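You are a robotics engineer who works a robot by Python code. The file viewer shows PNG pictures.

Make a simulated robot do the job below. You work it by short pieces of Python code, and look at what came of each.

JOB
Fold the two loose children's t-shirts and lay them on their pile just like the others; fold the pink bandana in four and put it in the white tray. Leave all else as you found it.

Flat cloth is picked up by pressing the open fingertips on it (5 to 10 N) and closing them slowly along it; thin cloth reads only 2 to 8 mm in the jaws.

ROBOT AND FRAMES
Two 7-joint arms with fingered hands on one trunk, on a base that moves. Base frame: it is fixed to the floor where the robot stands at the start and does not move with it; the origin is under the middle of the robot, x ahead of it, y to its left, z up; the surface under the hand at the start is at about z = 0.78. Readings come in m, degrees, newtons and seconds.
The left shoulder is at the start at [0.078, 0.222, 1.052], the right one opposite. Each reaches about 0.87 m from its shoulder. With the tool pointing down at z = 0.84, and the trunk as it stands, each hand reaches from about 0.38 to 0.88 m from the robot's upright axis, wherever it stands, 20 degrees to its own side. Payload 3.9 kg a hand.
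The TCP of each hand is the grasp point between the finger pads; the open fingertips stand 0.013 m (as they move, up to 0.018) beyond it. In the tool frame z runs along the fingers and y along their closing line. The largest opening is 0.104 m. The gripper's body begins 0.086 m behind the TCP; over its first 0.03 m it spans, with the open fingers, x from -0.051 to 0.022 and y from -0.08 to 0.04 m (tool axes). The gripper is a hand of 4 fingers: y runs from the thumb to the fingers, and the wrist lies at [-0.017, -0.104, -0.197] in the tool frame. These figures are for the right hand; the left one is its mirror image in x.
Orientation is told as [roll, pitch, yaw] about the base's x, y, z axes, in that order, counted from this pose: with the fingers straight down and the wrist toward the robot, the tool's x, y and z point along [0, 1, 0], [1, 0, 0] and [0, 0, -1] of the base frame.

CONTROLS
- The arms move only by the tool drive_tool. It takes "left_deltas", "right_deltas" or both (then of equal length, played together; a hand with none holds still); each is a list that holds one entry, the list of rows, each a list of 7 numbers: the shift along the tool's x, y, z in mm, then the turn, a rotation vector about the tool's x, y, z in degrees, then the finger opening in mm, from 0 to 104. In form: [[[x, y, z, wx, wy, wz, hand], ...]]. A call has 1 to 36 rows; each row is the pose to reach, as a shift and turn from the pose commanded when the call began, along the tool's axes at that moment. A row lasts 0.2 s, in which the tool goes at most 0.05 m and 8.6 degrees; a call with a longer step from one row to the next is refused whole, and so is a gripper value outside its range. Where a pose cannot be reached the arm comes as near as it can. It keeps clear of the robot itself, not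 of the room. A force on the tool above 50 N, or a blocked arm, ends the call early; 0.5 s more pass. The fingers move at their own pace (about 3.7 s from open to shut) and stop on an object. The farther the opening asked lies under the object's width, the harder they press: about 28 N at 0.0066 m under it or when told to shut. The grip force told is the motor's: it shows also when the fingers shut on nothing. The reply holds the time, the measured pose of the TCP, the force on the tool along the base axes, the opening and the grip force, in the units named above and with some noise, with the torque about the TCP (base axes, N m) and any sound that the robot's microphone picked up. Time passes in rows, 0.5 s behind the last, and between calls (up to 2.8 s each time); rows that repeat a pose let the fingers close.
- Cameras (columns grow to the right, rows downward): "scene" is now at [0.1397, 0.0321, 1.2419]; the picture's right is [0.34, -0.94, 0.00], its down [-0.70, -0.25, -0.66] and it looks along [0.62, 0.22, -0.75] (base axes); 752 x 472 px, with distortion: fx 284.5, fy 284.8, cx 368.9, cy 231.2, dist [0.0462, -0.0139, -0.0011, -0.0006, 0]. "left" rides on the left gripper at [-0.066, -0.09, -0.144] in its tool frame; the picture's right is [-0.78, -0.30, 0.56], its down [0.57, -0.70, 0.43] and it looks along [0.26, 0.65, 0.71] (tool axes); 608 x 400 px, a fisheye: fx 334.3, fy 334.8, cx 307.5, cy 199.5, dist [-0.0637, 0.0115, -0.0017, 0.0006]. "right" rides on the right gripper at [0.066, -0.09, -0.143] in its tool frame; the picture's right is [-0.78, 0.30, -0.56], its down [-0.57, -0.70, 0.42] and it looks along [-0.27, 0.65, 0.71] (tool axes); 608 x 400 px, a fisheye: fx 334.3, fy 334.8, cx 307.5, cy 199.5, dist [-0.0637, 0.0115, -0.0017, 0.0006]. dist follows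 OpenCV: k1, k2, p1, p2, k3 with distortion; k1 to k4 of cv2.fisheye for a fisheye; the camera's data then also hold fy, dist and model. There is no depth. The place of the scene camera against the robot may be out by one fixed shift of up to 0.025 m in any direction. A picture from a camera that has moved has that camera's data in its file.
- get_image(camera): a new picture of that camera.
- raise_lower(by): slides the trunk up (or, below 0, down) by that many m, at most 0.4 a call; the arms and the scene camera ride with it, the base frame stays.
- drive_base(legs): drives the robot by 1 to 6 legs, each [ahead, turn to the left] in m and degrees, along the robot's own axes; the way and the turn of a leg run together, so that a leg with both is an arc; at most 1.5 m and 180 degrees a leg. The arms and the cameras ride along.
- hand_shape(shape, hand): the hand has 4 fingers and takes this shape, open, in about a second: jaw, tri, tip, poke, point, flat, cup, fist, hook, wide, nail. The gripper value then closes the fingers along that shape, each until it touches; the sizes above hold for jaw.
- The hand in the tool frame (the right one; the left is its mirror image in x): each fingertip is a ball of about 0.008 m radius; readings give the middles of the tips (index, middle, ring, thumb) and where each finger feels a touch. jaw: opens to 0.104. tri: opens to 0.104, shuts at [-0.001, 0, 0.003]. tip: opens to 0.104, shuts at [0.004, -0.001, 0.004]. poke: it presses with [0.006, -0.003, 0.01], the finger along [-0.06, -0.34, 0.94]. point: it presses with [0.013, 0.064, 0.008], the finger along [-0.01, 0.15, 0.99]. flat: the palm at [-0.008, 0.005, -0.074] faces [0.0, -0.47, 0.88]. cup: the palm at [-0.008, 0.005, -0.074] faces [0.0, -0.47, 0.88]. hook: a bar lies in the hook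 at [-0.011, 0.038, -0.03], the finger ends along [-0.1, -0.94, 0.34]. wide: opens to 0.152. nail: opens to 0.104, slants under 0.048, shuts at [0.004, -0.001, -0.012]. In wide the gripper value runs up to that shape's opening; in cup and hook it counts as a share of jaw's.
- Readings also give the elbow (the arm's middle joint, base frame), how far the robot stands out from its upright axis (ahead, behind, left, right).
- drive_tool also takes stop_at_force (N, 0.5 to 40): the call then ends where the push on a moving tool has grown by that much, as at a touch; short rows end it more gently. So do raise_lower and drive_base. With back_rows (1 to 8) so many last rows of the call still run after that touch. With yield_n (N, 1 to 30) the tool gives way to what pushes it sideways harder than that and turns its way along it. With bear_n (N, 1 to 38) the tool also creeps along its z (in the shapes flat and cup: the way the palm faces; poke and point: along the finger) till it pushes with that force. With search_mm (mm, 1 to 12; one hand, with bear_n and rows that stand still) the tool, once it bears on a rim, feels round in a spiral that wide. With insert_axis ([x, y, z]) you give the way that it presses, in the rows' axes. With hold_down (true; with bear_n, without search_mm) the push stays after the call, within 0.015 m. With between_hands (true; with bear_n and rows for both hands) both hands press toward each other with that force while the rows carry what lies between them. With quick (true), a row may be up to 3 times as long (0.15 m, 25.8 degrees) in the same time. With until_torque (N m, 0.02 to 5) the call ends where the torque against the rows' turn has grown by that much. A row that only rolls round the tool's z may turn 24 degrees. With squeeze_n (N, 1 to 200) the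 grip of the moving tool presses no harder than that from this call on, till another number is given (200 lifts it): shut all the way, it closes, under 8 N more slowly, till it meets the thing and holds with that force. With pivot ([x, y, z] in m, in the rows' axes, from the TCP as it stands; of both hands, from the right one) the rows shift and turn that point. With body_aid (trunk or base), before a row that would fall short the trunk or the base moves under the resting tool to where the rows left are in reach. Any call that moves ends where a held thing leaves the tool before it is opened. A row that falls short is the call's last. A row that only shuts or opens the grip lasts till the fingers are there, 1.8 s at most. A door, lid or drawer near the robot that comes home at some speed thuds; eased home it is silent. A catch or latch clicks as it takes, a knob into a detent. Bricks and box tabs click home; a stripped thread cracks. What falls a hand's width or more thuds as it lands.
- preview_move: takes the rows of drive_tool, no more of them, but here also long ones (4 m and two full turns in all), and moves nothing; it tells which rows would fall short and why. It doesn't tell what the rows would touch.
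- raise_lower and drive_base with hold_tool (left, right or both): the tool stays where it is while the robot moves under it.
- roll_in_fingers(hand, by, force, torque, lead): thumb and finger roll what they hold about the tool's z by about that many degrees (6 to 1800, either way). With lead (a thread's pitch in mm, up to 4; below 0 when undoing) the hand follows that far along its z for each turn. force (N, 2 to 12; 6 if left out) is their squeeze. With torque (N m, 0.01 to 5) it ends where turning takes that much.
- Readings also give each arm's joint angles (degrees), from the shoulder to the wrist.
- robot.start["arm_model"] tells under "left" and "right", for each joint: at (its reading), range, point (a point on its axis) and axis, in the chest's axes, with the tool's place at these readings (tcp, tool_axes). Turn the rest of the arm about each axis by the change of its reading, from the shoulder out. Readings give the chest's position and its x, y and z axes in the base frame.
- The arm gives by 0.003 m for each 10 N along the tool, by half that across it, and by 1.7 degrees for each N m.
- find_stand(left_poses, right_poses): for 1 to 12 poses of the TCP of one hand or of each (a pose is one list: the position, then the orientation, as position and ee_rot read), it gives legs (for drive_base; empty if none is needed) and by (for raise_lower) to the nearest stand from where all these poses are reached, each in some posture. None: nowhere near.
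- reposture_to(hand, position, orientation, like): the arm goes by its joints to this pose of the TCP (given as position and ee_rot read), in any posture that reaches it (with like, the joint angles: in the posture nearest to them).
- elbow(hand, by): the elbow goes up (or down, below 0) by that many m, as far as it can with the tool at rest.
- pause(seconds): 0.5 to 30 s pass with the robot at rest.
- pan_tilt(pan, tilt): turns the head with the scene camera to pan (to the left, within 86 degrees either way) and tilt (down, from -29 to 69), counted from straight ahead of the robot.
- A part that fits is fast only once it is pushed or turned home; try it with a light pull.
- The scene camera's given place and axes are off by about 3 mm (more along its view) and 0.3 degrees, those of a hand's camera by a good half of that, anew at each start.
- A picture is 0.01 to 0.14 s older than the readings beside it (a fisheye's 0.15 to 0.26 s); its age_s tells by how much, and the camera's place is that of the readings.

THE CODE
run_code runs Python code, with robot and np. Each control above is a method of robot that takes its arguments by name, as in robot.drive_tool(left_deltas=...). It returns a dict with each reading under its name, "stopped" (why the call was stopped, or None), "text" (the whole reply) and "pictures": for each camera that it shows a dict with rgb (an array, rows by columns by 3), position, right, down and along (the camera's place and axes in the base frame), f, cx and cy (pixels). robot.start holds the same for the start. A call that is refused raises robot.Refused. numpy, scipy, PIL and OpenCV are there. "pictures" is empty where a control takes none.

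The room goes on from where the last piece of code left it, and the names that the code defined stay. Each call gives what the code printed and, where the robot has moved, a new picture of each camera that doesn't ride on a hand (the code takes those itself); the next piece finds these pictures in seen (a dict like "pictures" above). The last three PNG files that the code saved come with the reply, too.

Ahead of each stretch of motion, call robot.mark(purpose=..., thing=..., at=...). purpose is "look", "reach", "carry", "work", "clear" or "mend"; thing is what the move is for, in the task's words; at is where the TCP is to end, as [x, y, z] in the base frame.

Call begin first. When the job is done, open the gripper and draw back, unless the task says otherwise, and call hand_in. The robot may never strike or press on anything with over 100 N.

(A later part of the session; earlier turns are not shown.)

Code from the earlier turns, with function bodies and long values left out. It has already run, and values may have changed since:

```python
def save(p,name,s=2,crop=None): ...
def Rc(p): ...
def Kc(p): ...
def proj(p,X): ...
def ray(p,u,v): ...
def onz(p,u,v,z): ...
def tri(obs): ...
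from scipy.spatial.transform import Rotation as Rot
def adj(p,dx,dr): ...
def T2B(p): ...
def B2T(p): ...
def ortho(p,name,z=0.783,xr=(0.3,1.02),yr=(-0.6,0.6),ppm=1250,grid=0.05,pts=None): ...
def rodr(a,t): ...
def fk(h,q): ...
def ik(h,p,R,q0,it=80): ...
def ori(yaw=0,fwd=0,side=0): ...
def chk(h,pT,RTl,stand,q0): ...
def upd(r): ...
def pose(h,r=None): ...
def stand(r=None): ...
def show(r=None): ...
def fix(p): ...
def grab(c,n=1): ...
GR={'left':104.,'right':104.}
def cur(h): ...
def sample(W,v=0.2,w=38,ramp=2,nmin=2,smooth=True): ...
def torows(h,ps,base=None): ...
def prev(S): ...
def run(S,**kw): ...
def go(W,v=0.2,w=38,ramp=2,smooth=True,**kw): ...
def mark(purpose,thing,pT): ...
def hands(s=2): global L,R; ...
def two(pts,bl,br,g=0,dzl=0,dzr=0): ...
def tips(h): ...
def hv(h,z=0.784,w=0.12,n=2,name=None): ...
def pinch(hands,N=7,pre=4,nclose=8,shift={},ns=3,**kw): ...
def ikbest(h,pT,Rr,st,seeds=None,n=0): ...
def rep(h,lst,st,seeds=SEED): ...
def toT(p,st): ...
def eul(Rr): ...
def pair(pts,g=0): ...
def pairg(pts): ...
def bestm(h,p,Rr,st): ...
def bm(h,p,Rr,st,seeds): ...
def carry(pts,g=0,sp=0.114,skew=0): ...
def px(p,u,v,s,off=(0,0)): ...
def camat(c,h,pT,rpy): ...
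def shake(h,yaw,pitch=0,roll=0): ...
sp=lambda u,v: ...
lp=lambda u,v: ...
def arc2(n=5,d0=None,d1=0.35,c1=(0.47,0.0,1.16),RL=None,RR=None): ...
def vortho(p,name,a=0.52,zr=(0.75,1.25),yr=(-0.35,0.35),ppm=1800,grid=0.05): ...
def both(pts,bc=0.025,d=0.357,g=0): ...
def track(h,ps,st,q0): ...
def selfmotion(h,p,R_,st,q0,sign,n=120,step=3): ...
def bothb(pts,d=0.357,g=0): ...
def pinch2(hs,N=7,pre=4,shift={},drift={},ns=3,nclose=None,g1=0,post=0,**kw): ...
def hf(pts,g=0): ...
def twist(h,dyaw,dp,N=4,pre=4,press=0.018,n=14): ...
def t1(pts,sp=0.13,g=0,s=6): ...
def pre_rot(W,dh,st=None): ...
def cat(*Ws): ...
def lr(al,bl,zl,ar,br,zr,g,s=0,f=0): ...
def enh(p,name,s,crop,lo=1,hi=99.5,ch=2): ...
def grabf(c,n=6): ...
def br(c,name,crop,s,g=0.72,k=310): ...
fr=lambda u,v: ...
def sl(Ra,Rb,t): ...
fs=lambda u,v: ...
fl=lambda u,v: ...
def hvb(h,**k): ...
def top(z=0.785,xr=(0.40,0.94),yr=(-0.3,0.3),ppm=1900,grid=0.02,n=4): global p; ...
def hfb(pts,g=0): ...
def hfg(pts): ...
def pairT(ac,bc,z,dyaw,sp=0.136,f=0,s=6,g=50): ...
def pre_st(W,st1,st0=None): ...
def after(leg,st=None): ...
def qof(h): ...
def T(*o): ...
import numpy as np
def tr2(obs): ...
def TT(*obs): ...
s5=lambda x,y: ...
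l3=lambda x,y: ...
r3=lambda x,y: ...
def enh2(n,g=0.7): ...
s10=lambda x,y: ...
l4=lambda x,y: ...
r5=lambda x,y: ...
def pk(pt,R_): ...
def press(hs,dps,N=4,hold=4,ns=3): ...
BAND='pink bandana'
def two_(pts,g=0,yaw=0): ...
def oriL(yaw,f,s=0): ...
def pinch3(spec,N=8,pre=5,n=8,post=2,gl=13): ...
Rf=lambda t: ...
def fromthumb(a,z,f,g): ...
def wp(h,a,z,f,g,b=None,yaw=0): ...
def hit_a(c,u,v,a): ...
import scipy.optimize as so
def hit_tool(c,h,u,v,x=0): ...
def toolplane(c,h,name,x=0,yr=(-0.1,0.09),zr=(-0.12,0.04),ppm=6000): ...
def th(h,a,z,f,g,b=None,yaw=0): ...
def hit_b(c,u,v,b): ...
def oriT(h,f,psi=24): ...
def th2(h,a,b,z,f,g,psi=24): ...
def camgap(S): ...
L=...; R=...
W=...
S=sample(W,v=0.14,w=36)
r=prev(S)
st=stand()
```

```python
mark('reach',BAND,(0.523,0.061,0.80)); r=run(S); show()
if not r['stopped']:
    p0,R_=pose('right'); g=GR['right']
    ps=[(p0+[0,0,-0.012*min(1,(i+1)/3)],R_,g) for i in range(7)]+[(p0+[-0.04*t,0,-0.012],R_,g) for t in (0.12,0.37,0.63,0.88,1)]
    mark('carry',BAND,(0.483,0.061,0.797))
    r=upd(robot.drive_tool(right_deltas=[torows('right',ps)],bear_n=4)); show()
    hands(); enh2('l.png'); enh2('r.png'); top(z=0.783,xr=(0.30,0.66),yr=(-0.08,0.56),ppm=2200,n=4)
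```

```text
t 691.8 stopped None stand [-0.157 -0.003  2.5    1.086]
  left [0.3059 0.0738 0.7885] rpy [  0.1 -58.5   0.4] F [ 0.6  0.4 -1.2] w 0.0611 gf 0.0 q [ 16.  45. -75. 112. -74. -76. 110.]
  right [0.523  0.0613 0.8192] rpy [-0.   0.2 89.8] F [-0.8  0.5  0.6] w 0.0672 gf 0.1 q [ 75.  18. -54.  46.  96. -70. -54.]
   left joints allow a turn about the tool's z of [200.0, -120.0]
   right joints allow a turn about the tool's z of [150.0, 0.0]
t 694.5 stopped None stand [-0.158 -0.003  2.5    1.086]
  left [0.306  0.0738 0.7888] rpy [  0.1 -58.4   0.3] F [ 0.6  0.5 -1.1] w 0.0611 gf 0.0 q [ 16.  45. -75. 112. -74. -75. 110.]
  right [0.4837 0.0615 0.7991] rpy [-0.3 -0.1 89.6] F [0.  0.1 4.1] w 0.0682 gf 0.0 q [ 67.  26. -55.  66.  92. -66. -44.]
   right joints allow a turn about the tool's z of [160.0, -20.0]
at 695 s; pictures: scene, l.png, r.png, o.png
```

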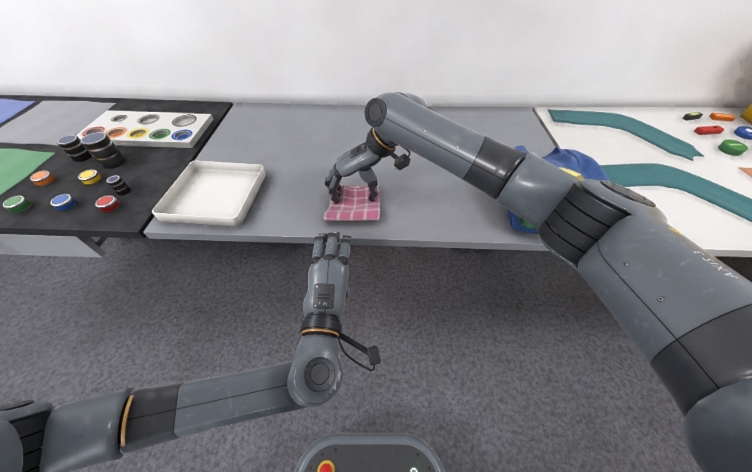

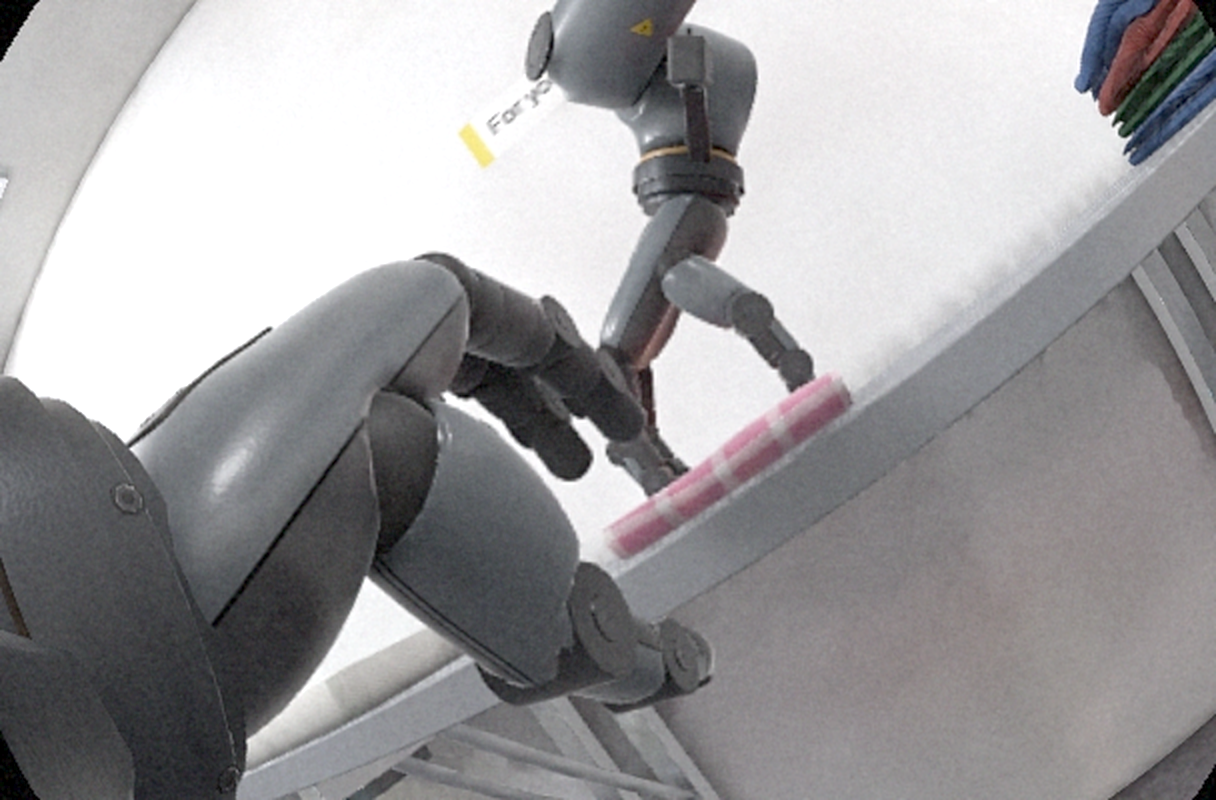

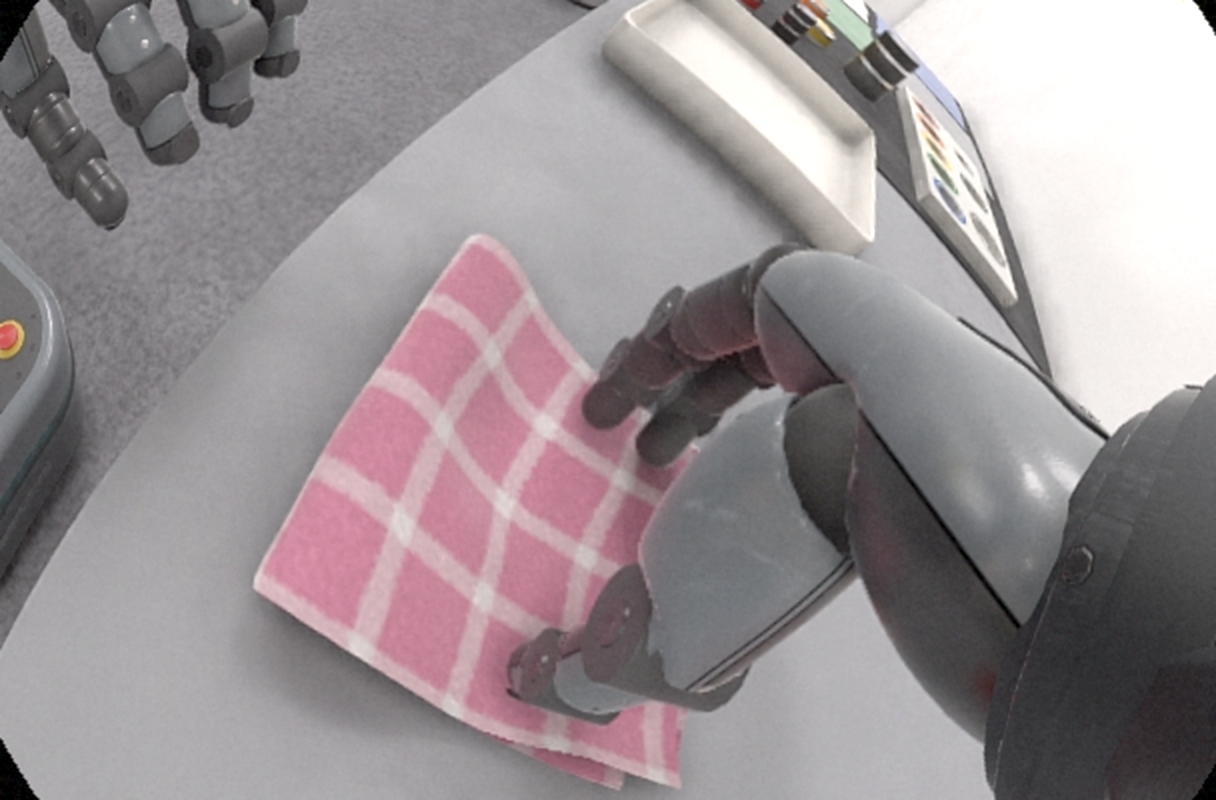

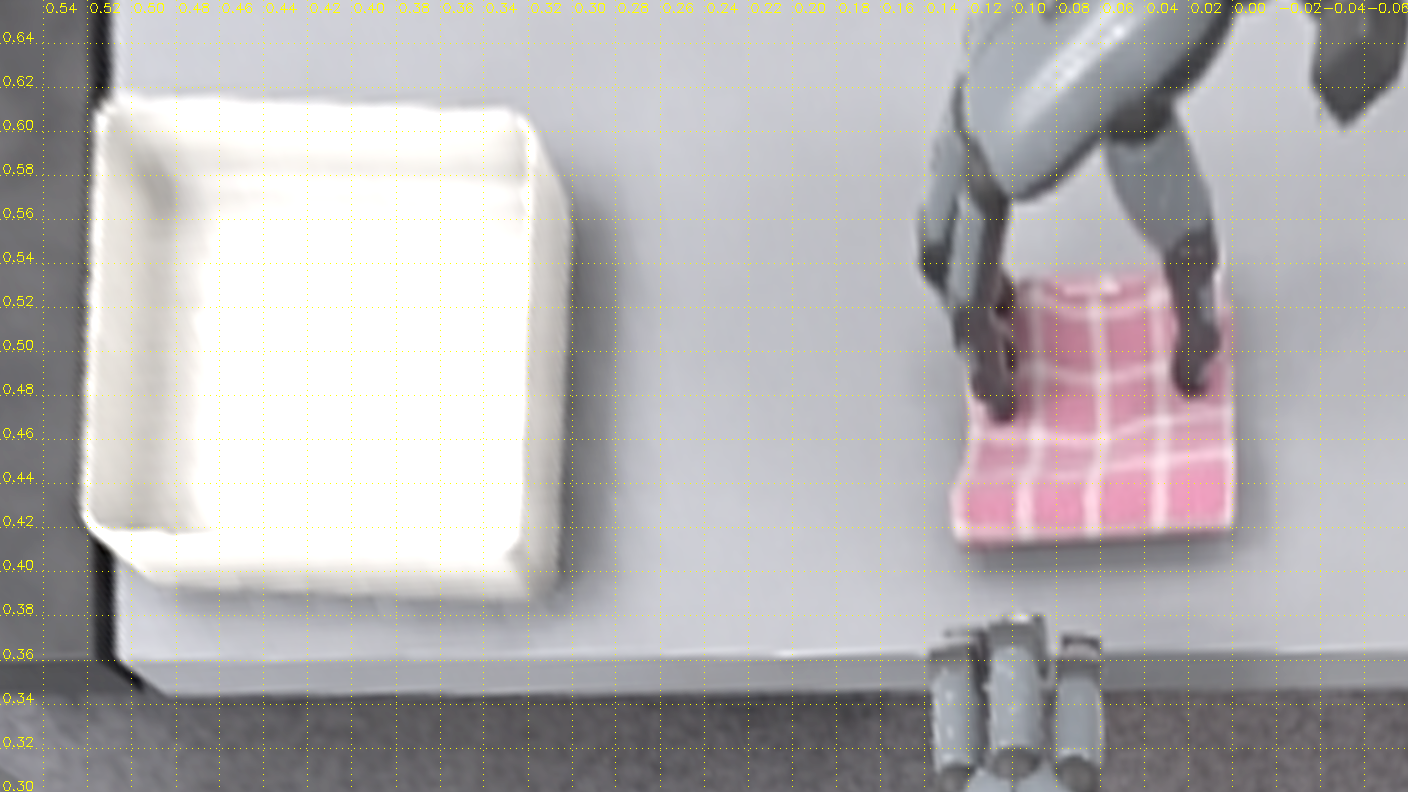

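```python
p0,R_=pose('right'); g=GR['right']
ps=[(p0+[-0.080*t,0,0],Rot.from_euler('z',-5*t,degrees=True).as_matrix()@R_,g) for t in (0.06,0.19,0.34,0.5,0.66,0.81,0.94,1)]
mark('carry',BAND,(0.404,0.061,0.798))
r=upd(robot.drive_tool(right_deltas=[torows('right',ps)],bear_n=4,hold_down=True)); show()
hands(); enh2('l.png'); enh2('r.png'); top(z=0.783,xr=(0.26,0.52),yr=(-0.08,0.22),ppm=3400,n=4); print(tips('left'),tips('right'))
```

```text
t 696.6 stopped None stand [-0.158 -0.003  2.5    1.087]
  left [0.3061 0.0738 0.7888] rpy [  0.1 -58.4   0.3] F [ 0.6  0.5 -1.1] w 0.0611 gf 0.1 q [ 16.  45. -75. 112. -74. -75. 110.]
  right [0.4034 0.0614 0.7992] rpy [-0.3 -0.2 84.7] F [-0.3 -0.2  4.8] w 0.0675 gf 0.1 q [ 58.  37. -57.  96.  81. -60. -22.]
   right_still pressing with 4
   right joints allow a turn about the tool's z of [180.0, -90.0]
[array([0.329 , 0.0637, 0.8187]), array([0.3293, 0.0852, 0.819 ]), array([0.3257, 0.107 , 0.8205]), array([0.2883, 0.074 , 0.7541])] [array([0.3953, 0.1039, 0.7951]), array([0.4183, 0.1017, 0.7951]), array([0.4407, 0.099 , 0.7995]), array([0.4008, 0.0196, 0.7959])]
at 697 s; pictures: scene, l.png, r.png, o.png
```

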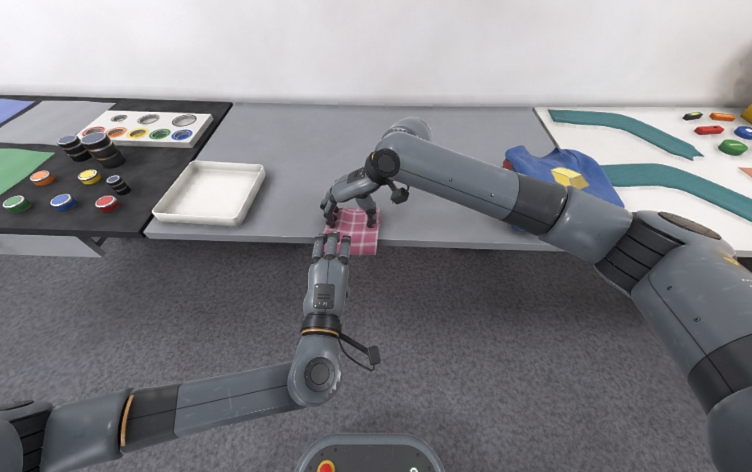

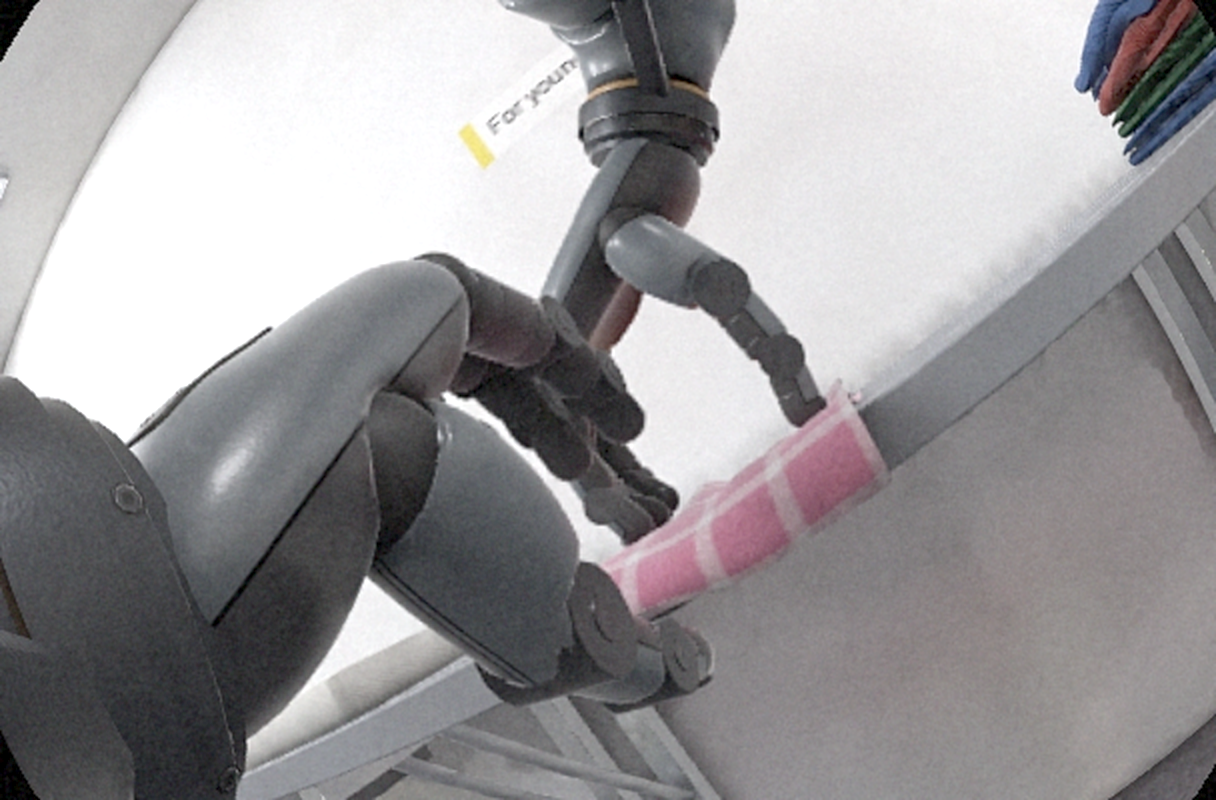

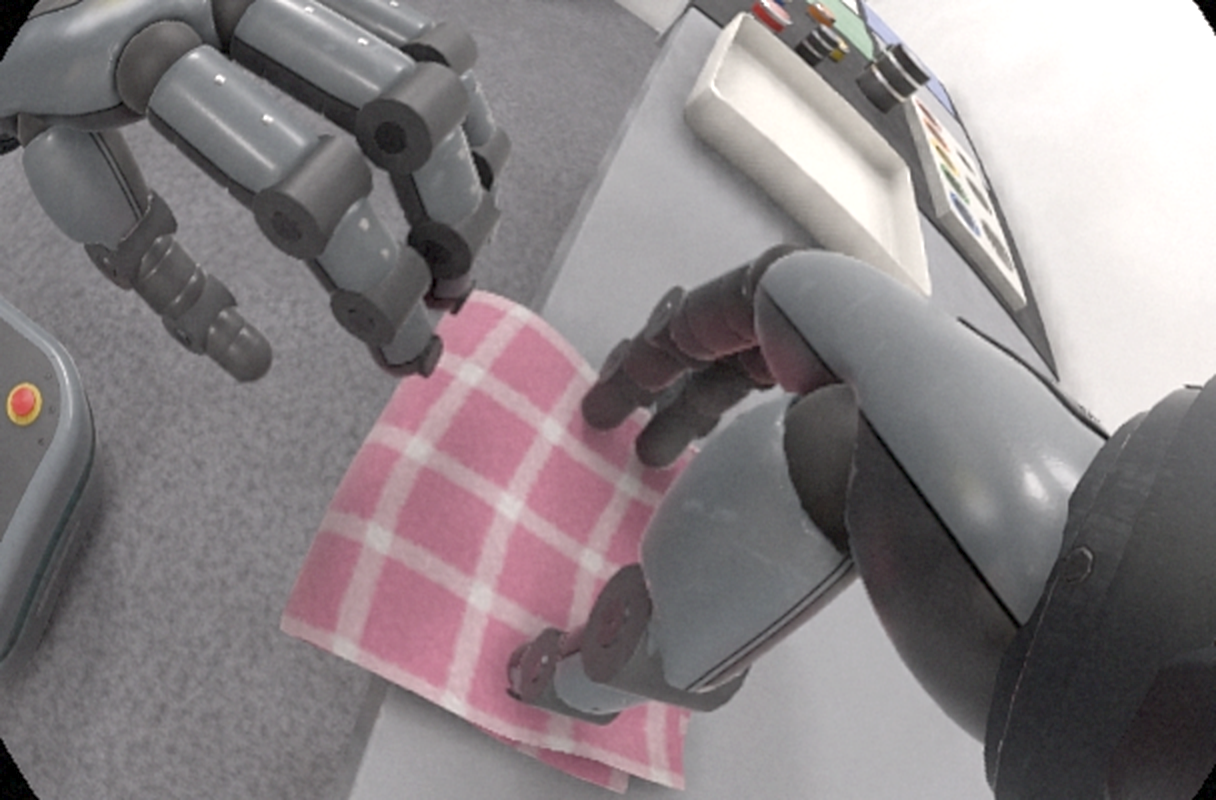

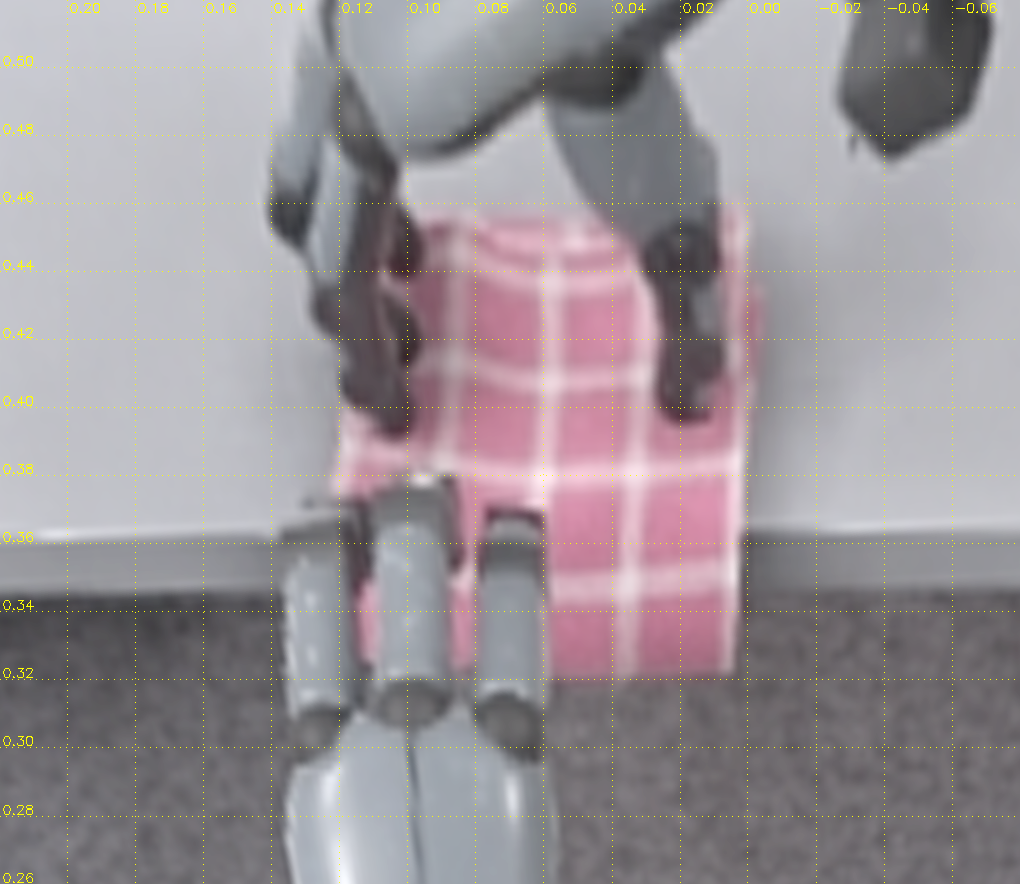

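```python
def hit_z(c,u,v,z):
    f=lambda x: (proj(c,T2B(np.array([[x[0],x[1],z]])))[0]-[u,v])
    return np.round(so.least_squares(f,[0.36,0.05]).x,4)
print('front',[hit_z(R,u/2,v/2,0.772) for u,v in [(372,432),(325,518),(283,625)]])
print('bottom',[hit_a(L,u/2,v/2,0.340) for u,v in [(650,617),(718,583),(800,535),(888,480)]])
print(TT((L,705/2,522/2),(R,413/2,450/2)),TT((L,773/2,457/2),(R,378/2,540/2)))
print('far',hit_z(R,682/2,786/2,0.80),hit_z(R,624/2,792/2,0.788))
```

```text
front [array([0.3367, 0.0682]), array([0.3357, 0.0383]), array([0.3373, 0.0064])]
bottom [array([0.0964, 0.7601]), array([0.0702, 0.7583]), array([0.0398, 0.7574]), array([0.0078, 0.7561])]
(array([0.349, 0.066, 0.777]), [0.001, 0.001]) (array([0.35 , 0.036, 0.782]), [0.0009, 0.0009])
far [0.4446 0.0008] [ 0.435  -0.0035]
at 697 s; pictures: none, as the robot has not moved
```

```python
path=[(0.305,0.068,0.745,64,56),(0.330,0.064,0.739,69,54),(0.347,0.063,0.742,70,51),(0.349,0.063,0.753,70,41),(0.347,0.063,0.764,69,27),(0.346,0.063,0.772,68,13),(0.346,0.063,0.776,68,0)]
W={'left':[th2('left',a,b,z,f,g,0) for a,b,z,f,g in path]}
S=sample(W,v=[0.07,0.07,0.05,0.035,0.035,0.035,0.035],w=25,ramp=1); S['left']+=[S['left'][-1]]*2; r=prev(S)
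if 'every row' in r['text']:
    mark('reach',BAND,W['left'][-1][0]); r=run(S); show()
    L=grab('left',4); R=grab('right',4); br(L,'l.png',(240,130,560,350),4,g=0.7,k=300); save(R,'r.png',2); print(tips('left'),tips('right'))
    top(z=0.783,xr=(0.26,0.52),yr=(-0.08,0.22),ppm=3400,n=4)
```

```text
16 rows; every row is in reach
left fingertips at the last pose, as now bent (base frame): [[0.331, 0.162, 0.818], [0.325, 0.182, 0.818], [0.314, 0.202, 0.82], [0.299, 0.162, 0.747]]
t 700.8 stopped None stand [-0.158 -0.003  2.5    1.086]
  left [0.3457 0.0632 0.7851] rpy [  0.2 -68.   -0.5] F [0.3 0.5 0.6] w 0.0 gf 27.6 q [ 20.  40. -74.  99. -82. -75. 119.]
  right [0.4029 0.0611 0.7985] rpy [-0.1 -0.1 84.8] F [-1.1  0.1  4. ] w 0.0678 gf 0.0 q [ 58.  37. -57.  96.  81. -60. -22.]
   left_mean force [0.02, 0.65, 0.6]
   right_mean force [-1.14, -0.2, 3.52]
   right_still pressing with 4
   left joints allow a turn about the tool's z of [220.0, -110.0]
[array([0.352 , 0.0554, 0.7882]), array([0.3524, 0.0744, 0.788 ]), array([0.3475, 0.0932, 0.7871]), array([0.3446, 0.0651, 0.7748])] [array([0.3947, 0.1035, 0.7944]), array([0.4174, 0.1019, 0.7962]), array([0.4401, 0.0988, 0.7986]), array([0.3992, 0.0197, 0.7952])]
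at 703 s; pictures: scene, l.png, r.png, o.png
```

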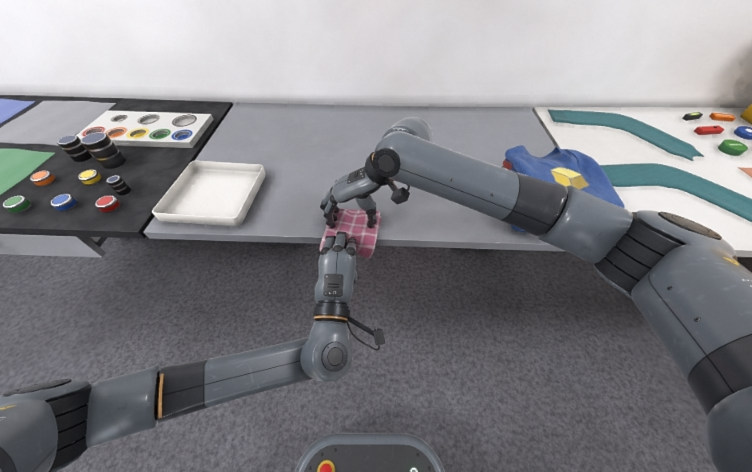

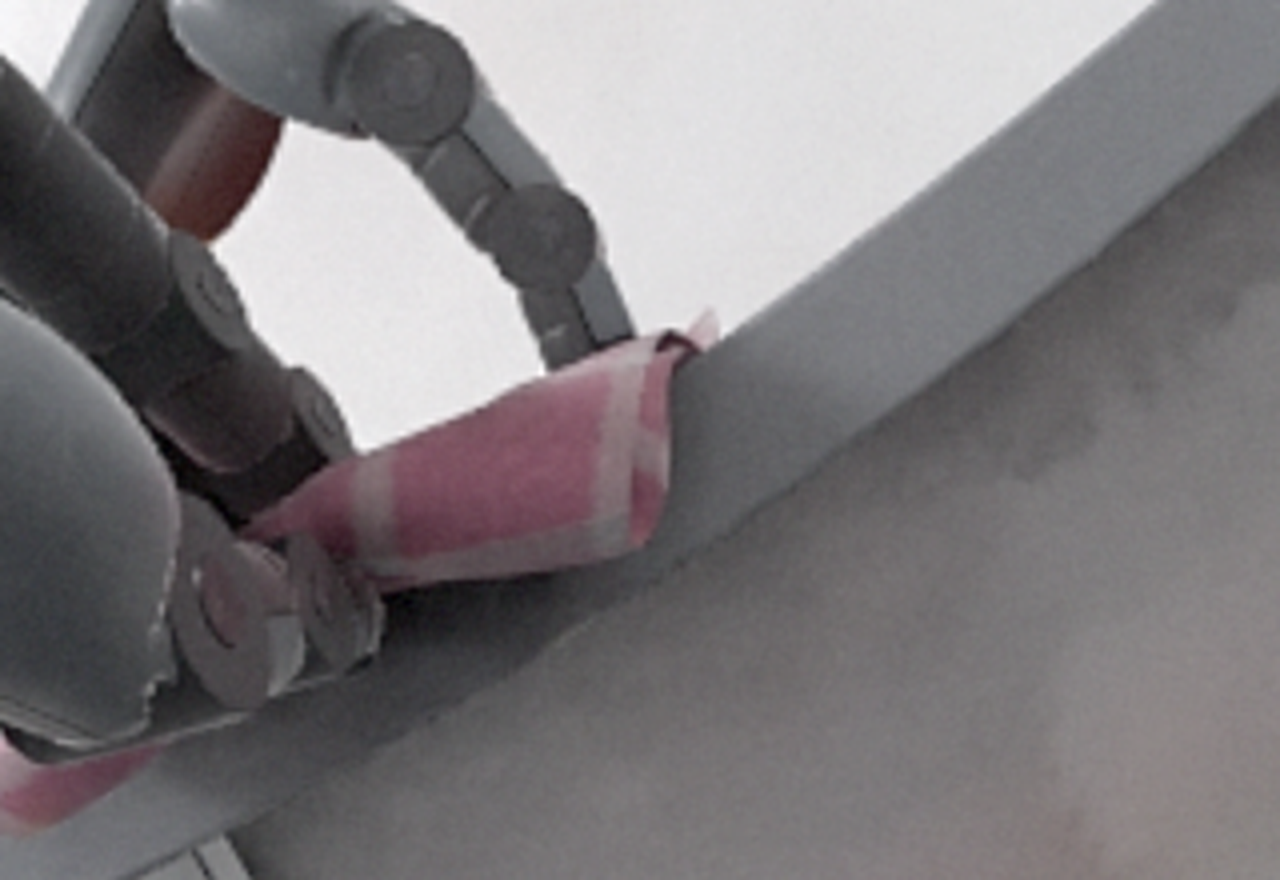

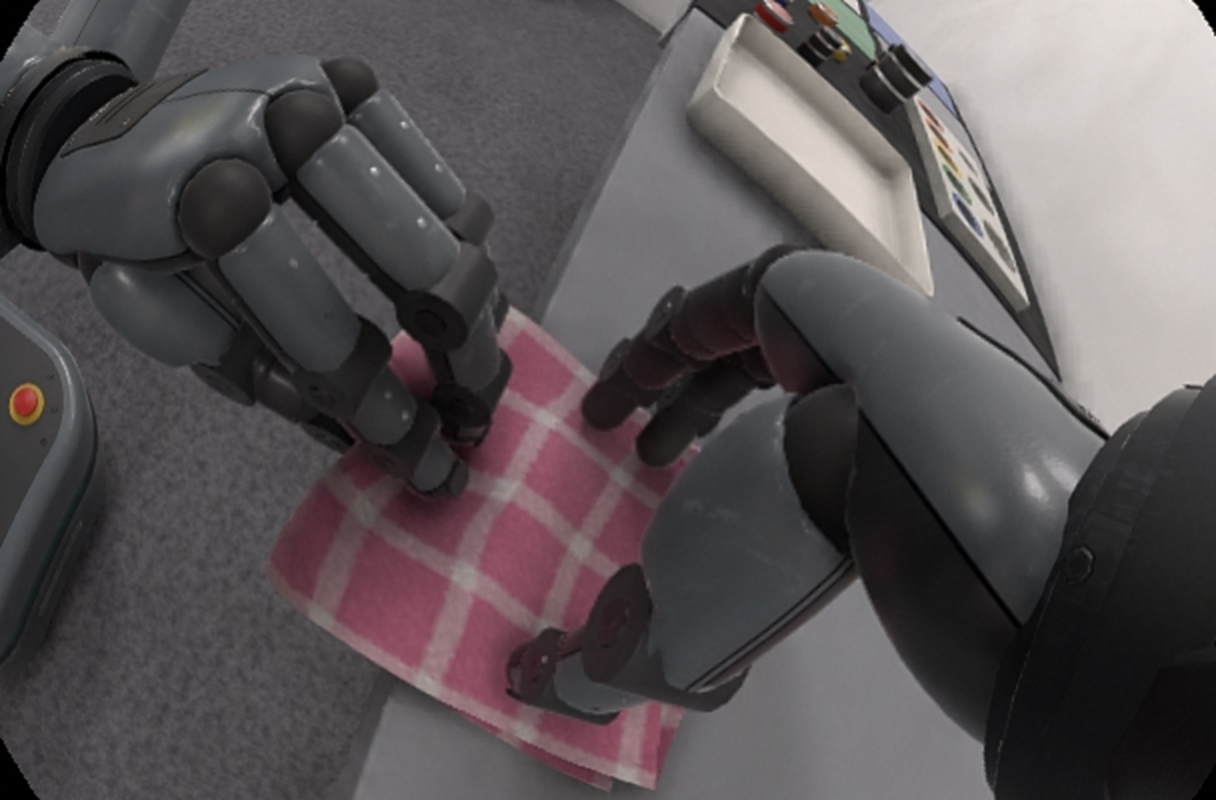

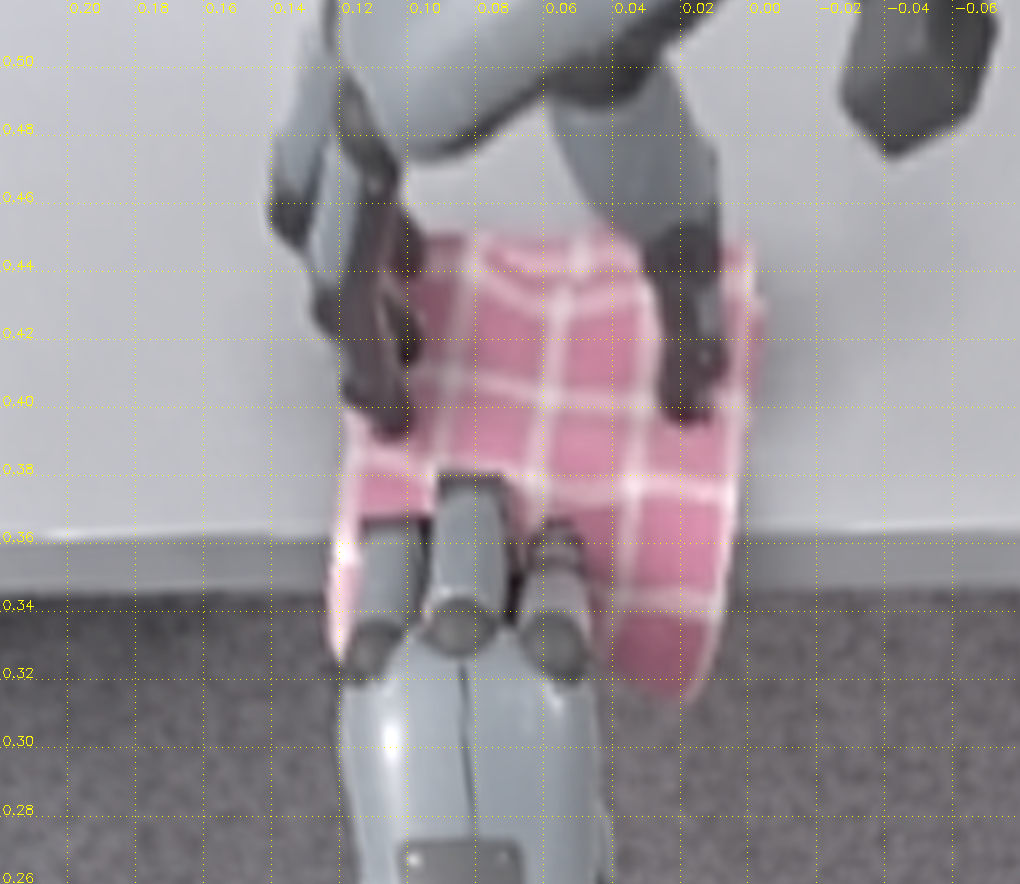

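```python
pl,Rl=pose('left'); pr,Rr=pose('right')
W={'left':[(pl,Rl,0),(pl+[0.001,0,0.004],Rl,0),((0.358,0.068,0.835),oriL(0,62),0),((0.385,0.09,0.89),oriL(0,55),0),((0.435,0.20,0.935),oriL(0,50),0),((0.48,0.32,0.938),oriL(0,47),0),((0.497,0.393,0.92),oriL(-1,45),0)],
   'right':[(pr+[0.002,0,0.028],Rr,68),((0.42,0.01,0.875),oriL(80,0),68),((0.425,-0.06,0.92),oriL(70,2),68),((0.41,-0.11,0.945),oriL(58,6),68),((0.39,-0.15,0.96),oriL(44,10),68),((0.375,-0.17,0.965),oriL(34,13),68),((0.37,-0.175,0.965),oriL(30,14),68)]}
S=sample(W,v=[0.1,0.15,0.15,0.13,0.14,0.14,0.1],w=30); r=prev(S); print(camgap(S))
if 'every row' in r['text']:
    mark('carry',BAND,W['left'][-1][0]); r=run(S); show()
    hands(); enh2('l.png'); enh2('r.png'); c=grab('scene',4); save(c,'s.png',6,(120,110,320,260))
```

```text
24 rows; every row is in reach
left fingertips at the last pose, as now bent (base frame): [[0.362, 0.522, 0.92], [0.358, 0.539, 0.92], [0.347, 0.556, 0.921], [0.348, 0.527, 0.911]]
right fingertips at the last pose, as now bent (base frame): [[0.426, -0.015, 0.971], [0.442, -0.029, 0.971], [0.457, -0.046, 0.975], [0.379, -0.083, 0.952]]
0.24532464237607918
t 708.5 stopped None stand [-0.157 -0.003  2.5    1.085]
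  left [0.4978 0.3937 0.9193] rpy [  0.1 -45.1  -0.8] F [ 0.6  0.4 -1.3] w 0.0 gf 28.8 q [ 12.  78. -29.  99. -35. -17. 113.]
  right [ 0.3712 -0.1744  0.9648] rpy [ -0.3 -13.5  30.4] F [-0.9  0.1  0.2] w 0.0678 gf 0.1 q [ 24.  97. -22. 140.  65. -42.  41.]
   left joints allow a turn about the tool's z of [310.0, -150.0]
   right joints allow a turn about the tool's z of [120.0, -210.0]
at 709 s; pictures: scene, l.png, r.png, s.png
```

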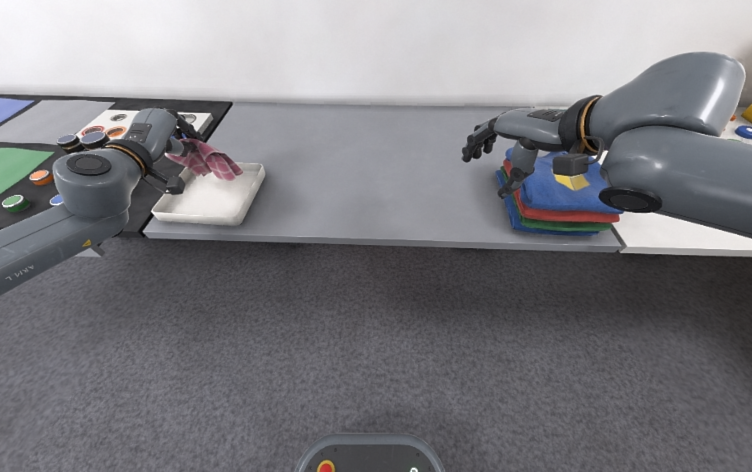

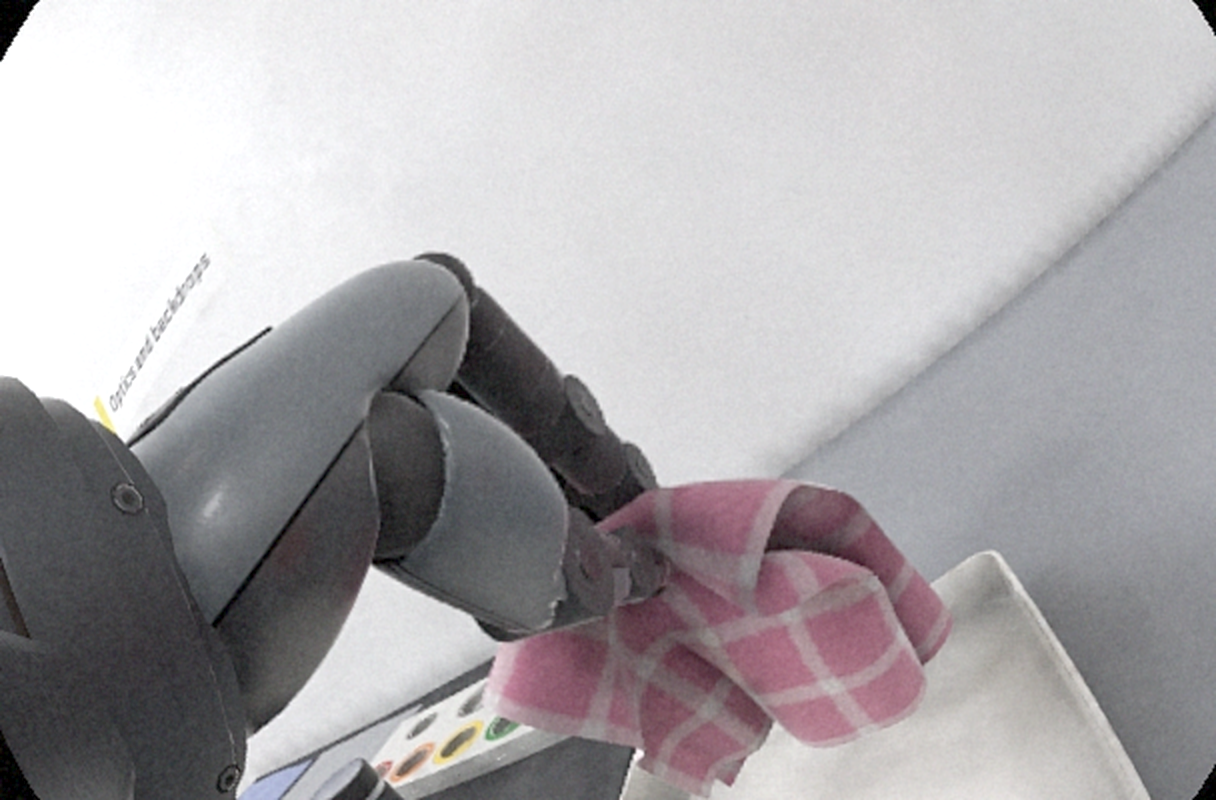

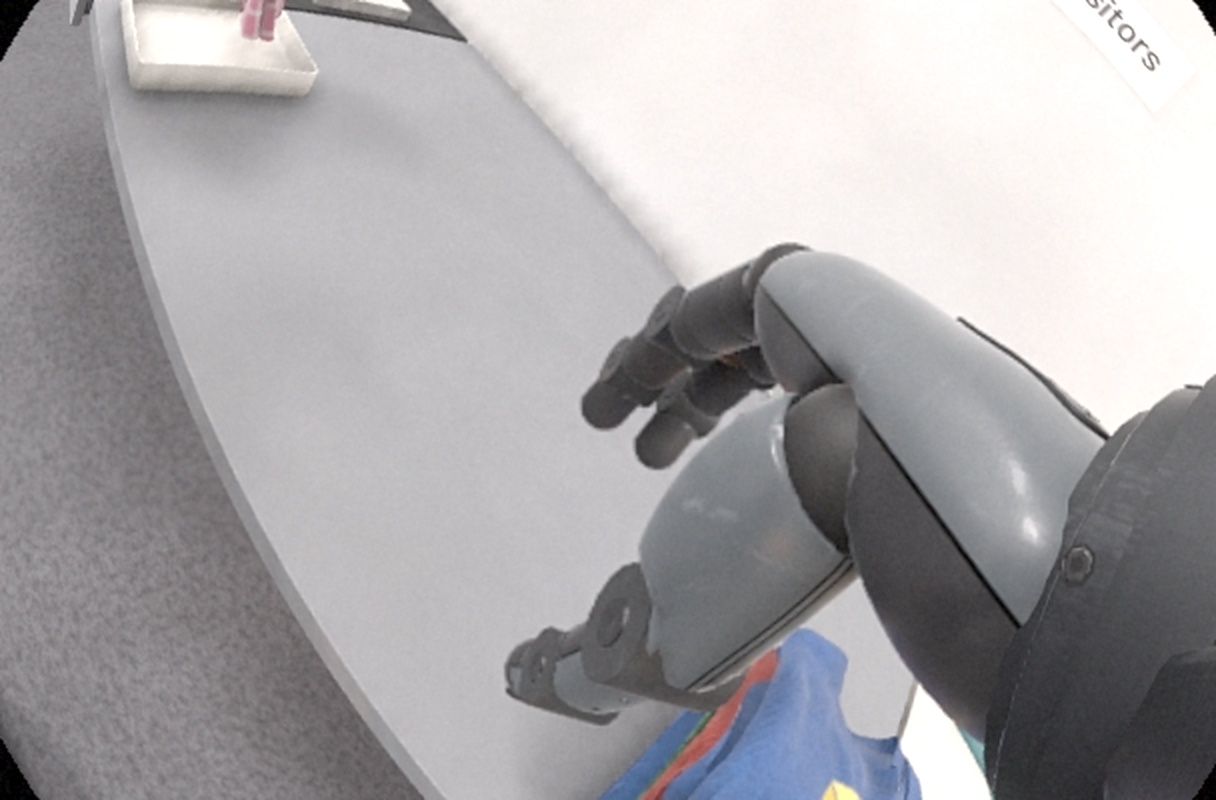

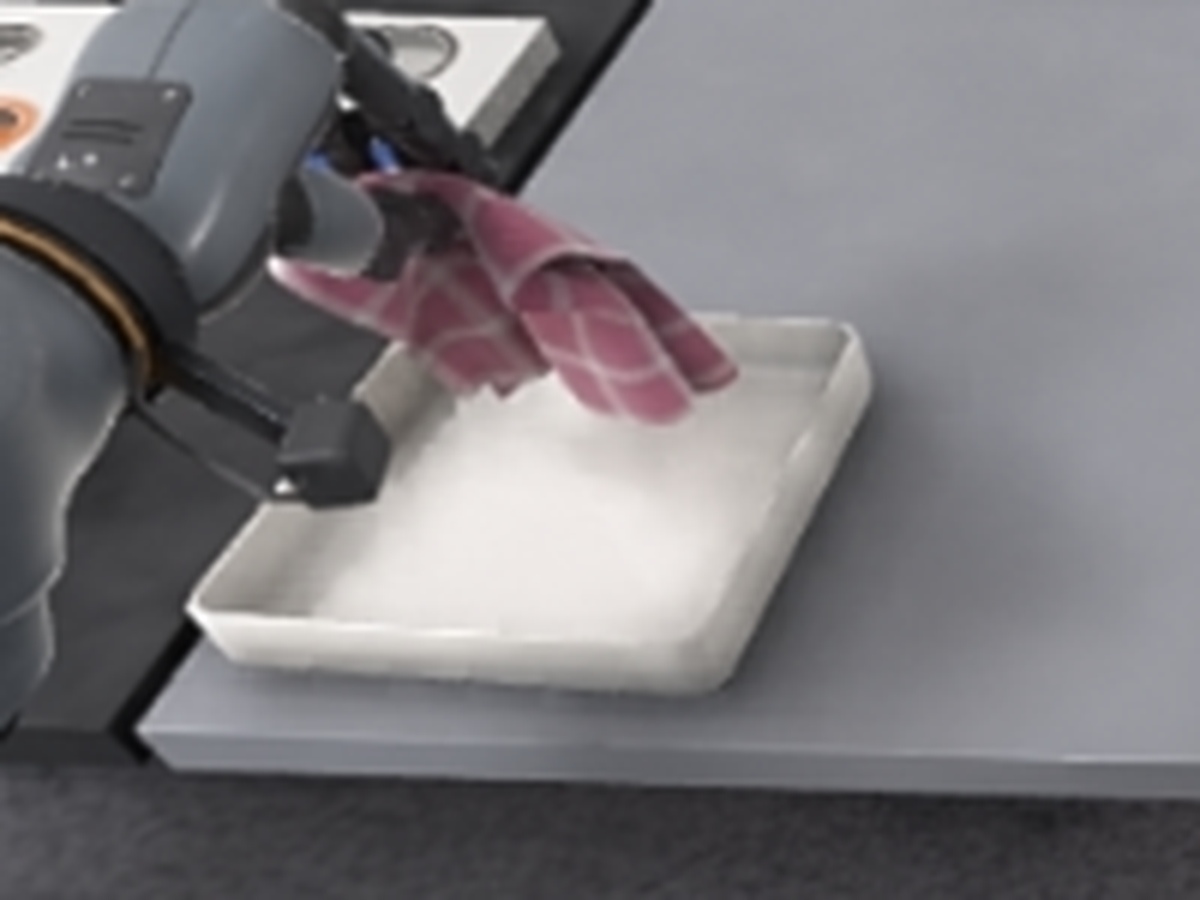

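```python
def sc(u,v): return (c,120+u/6,110+v/6)
print('bottomR',TT((L,920/2,700/2),sc(693,408)))
print('topR',TT((L,948/2,635/2),sc(738,373)))
print('left',TT((L,705/2,797/2),sc(462,395)))
print('nearL',TT((L,488/2,700/2),sc(273,262)))
print('nearR',TT((L,752/2,605/2),sc(507,300)))
print('tray',TT((L,995/2,552/2),sc(848,322)), TT((R,316/2,68/2),sc(848,322)))
print(TT((R,252/2,40/2),sc(660,420)),TT((R,270/2,40/2),sc(715,388)))
R=grab('right',8); br(R,'r.png',(50,0,180,60),10)
```

```text
bottomR (array([0.522, 0.357, 0.8  ]), [0.002, 0.002])
topR (array([0.531, 0.337, 0.812]), [0.0015, 0.0015])
left (array([0.512, 0.441, 0.812]), [0.0009, 0.0009])
nearL (array([0.466, 0.442, 0.907]), [0.0008, 0.0008])
nearR (array([0.469, 0.369, 0.894]), [0.0004, 0.0004])
tray (array([0.571, 0.304, 0.807]), [0.0033, 0.0033]) (array([0.553, 0.294, 0.826]), [0.0008, 0.0008])
(array([0.507, 0.361, 0.813]), [0.0034, 0.0034]) (array([0.513, 0.336, 0.827]), [0.0041, 0.0041])
at 709 s; pictures: r.png
```

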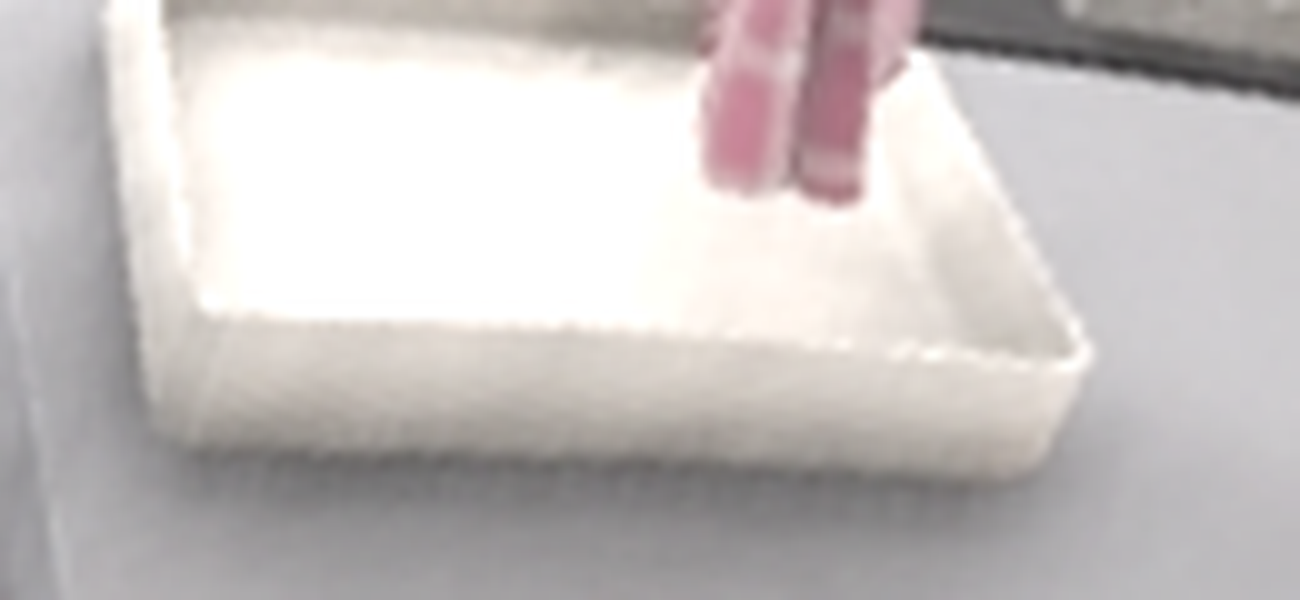

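```python
path=[(0.522,0.918,47),(0.528,0.905,48),(0.516,0.888,48),(0.493,0.868,45),(0.468,0.846,40),(0.451,0.826,34),(0.444,0.813,29)]
W={'left':[((a,0.395,z),oriL(-1.5,f),0) for a,z,f in path]}
S=sample(W,v=0.06,w=25); r=prev(S)
if 'every row' in r['text']:
    mark('carry',BAND,W['left'][-1][0]); r=run(S,); show()
    L=grab('left',4); br(L,'l.png',(200,120,608,400),3.2,g=0.7,k=290); R=grab('right',8); br(R,'r.png',(50,0,180,60),10,g=0.9,k=260); c=grab('scene',6); save(c,'s.png',8,(130,120,290,250))
```

```text
16 rows; every row is in reach
left fingertips at the last pose, as now bent (base frame): [[0.31, 0.506, 0.812], [0.306, 0.524, 0.812], [0.293, 0.539, 0.814], [0.295, 0.511, 0.807]]
t 712.4 stopped None stand [-0.157 -0.003  2.5    1.085]
  left [0.4436 0.3945 0.8135] rpy [ -0.  -28.8  -1.6] F [ 0.6  0.3 -1.1] w 0.0 gf 28.1 q [ 14.  86. -44. 103. -23. -17. 110.]
  right [ 0.3712 -0.1745  0.9647] rpy [ -0.3 -13.5  30.3] F [-1.   0.3  0.3] w 0.0678 gf 0.1 q [ 24.  97. -22. 140.  65. -42.  41.]
   left joints allow a turn about the tool's z of [360.0, -140.0]
at 712 s; pictures: scene, l.png, r.png, s.png
```

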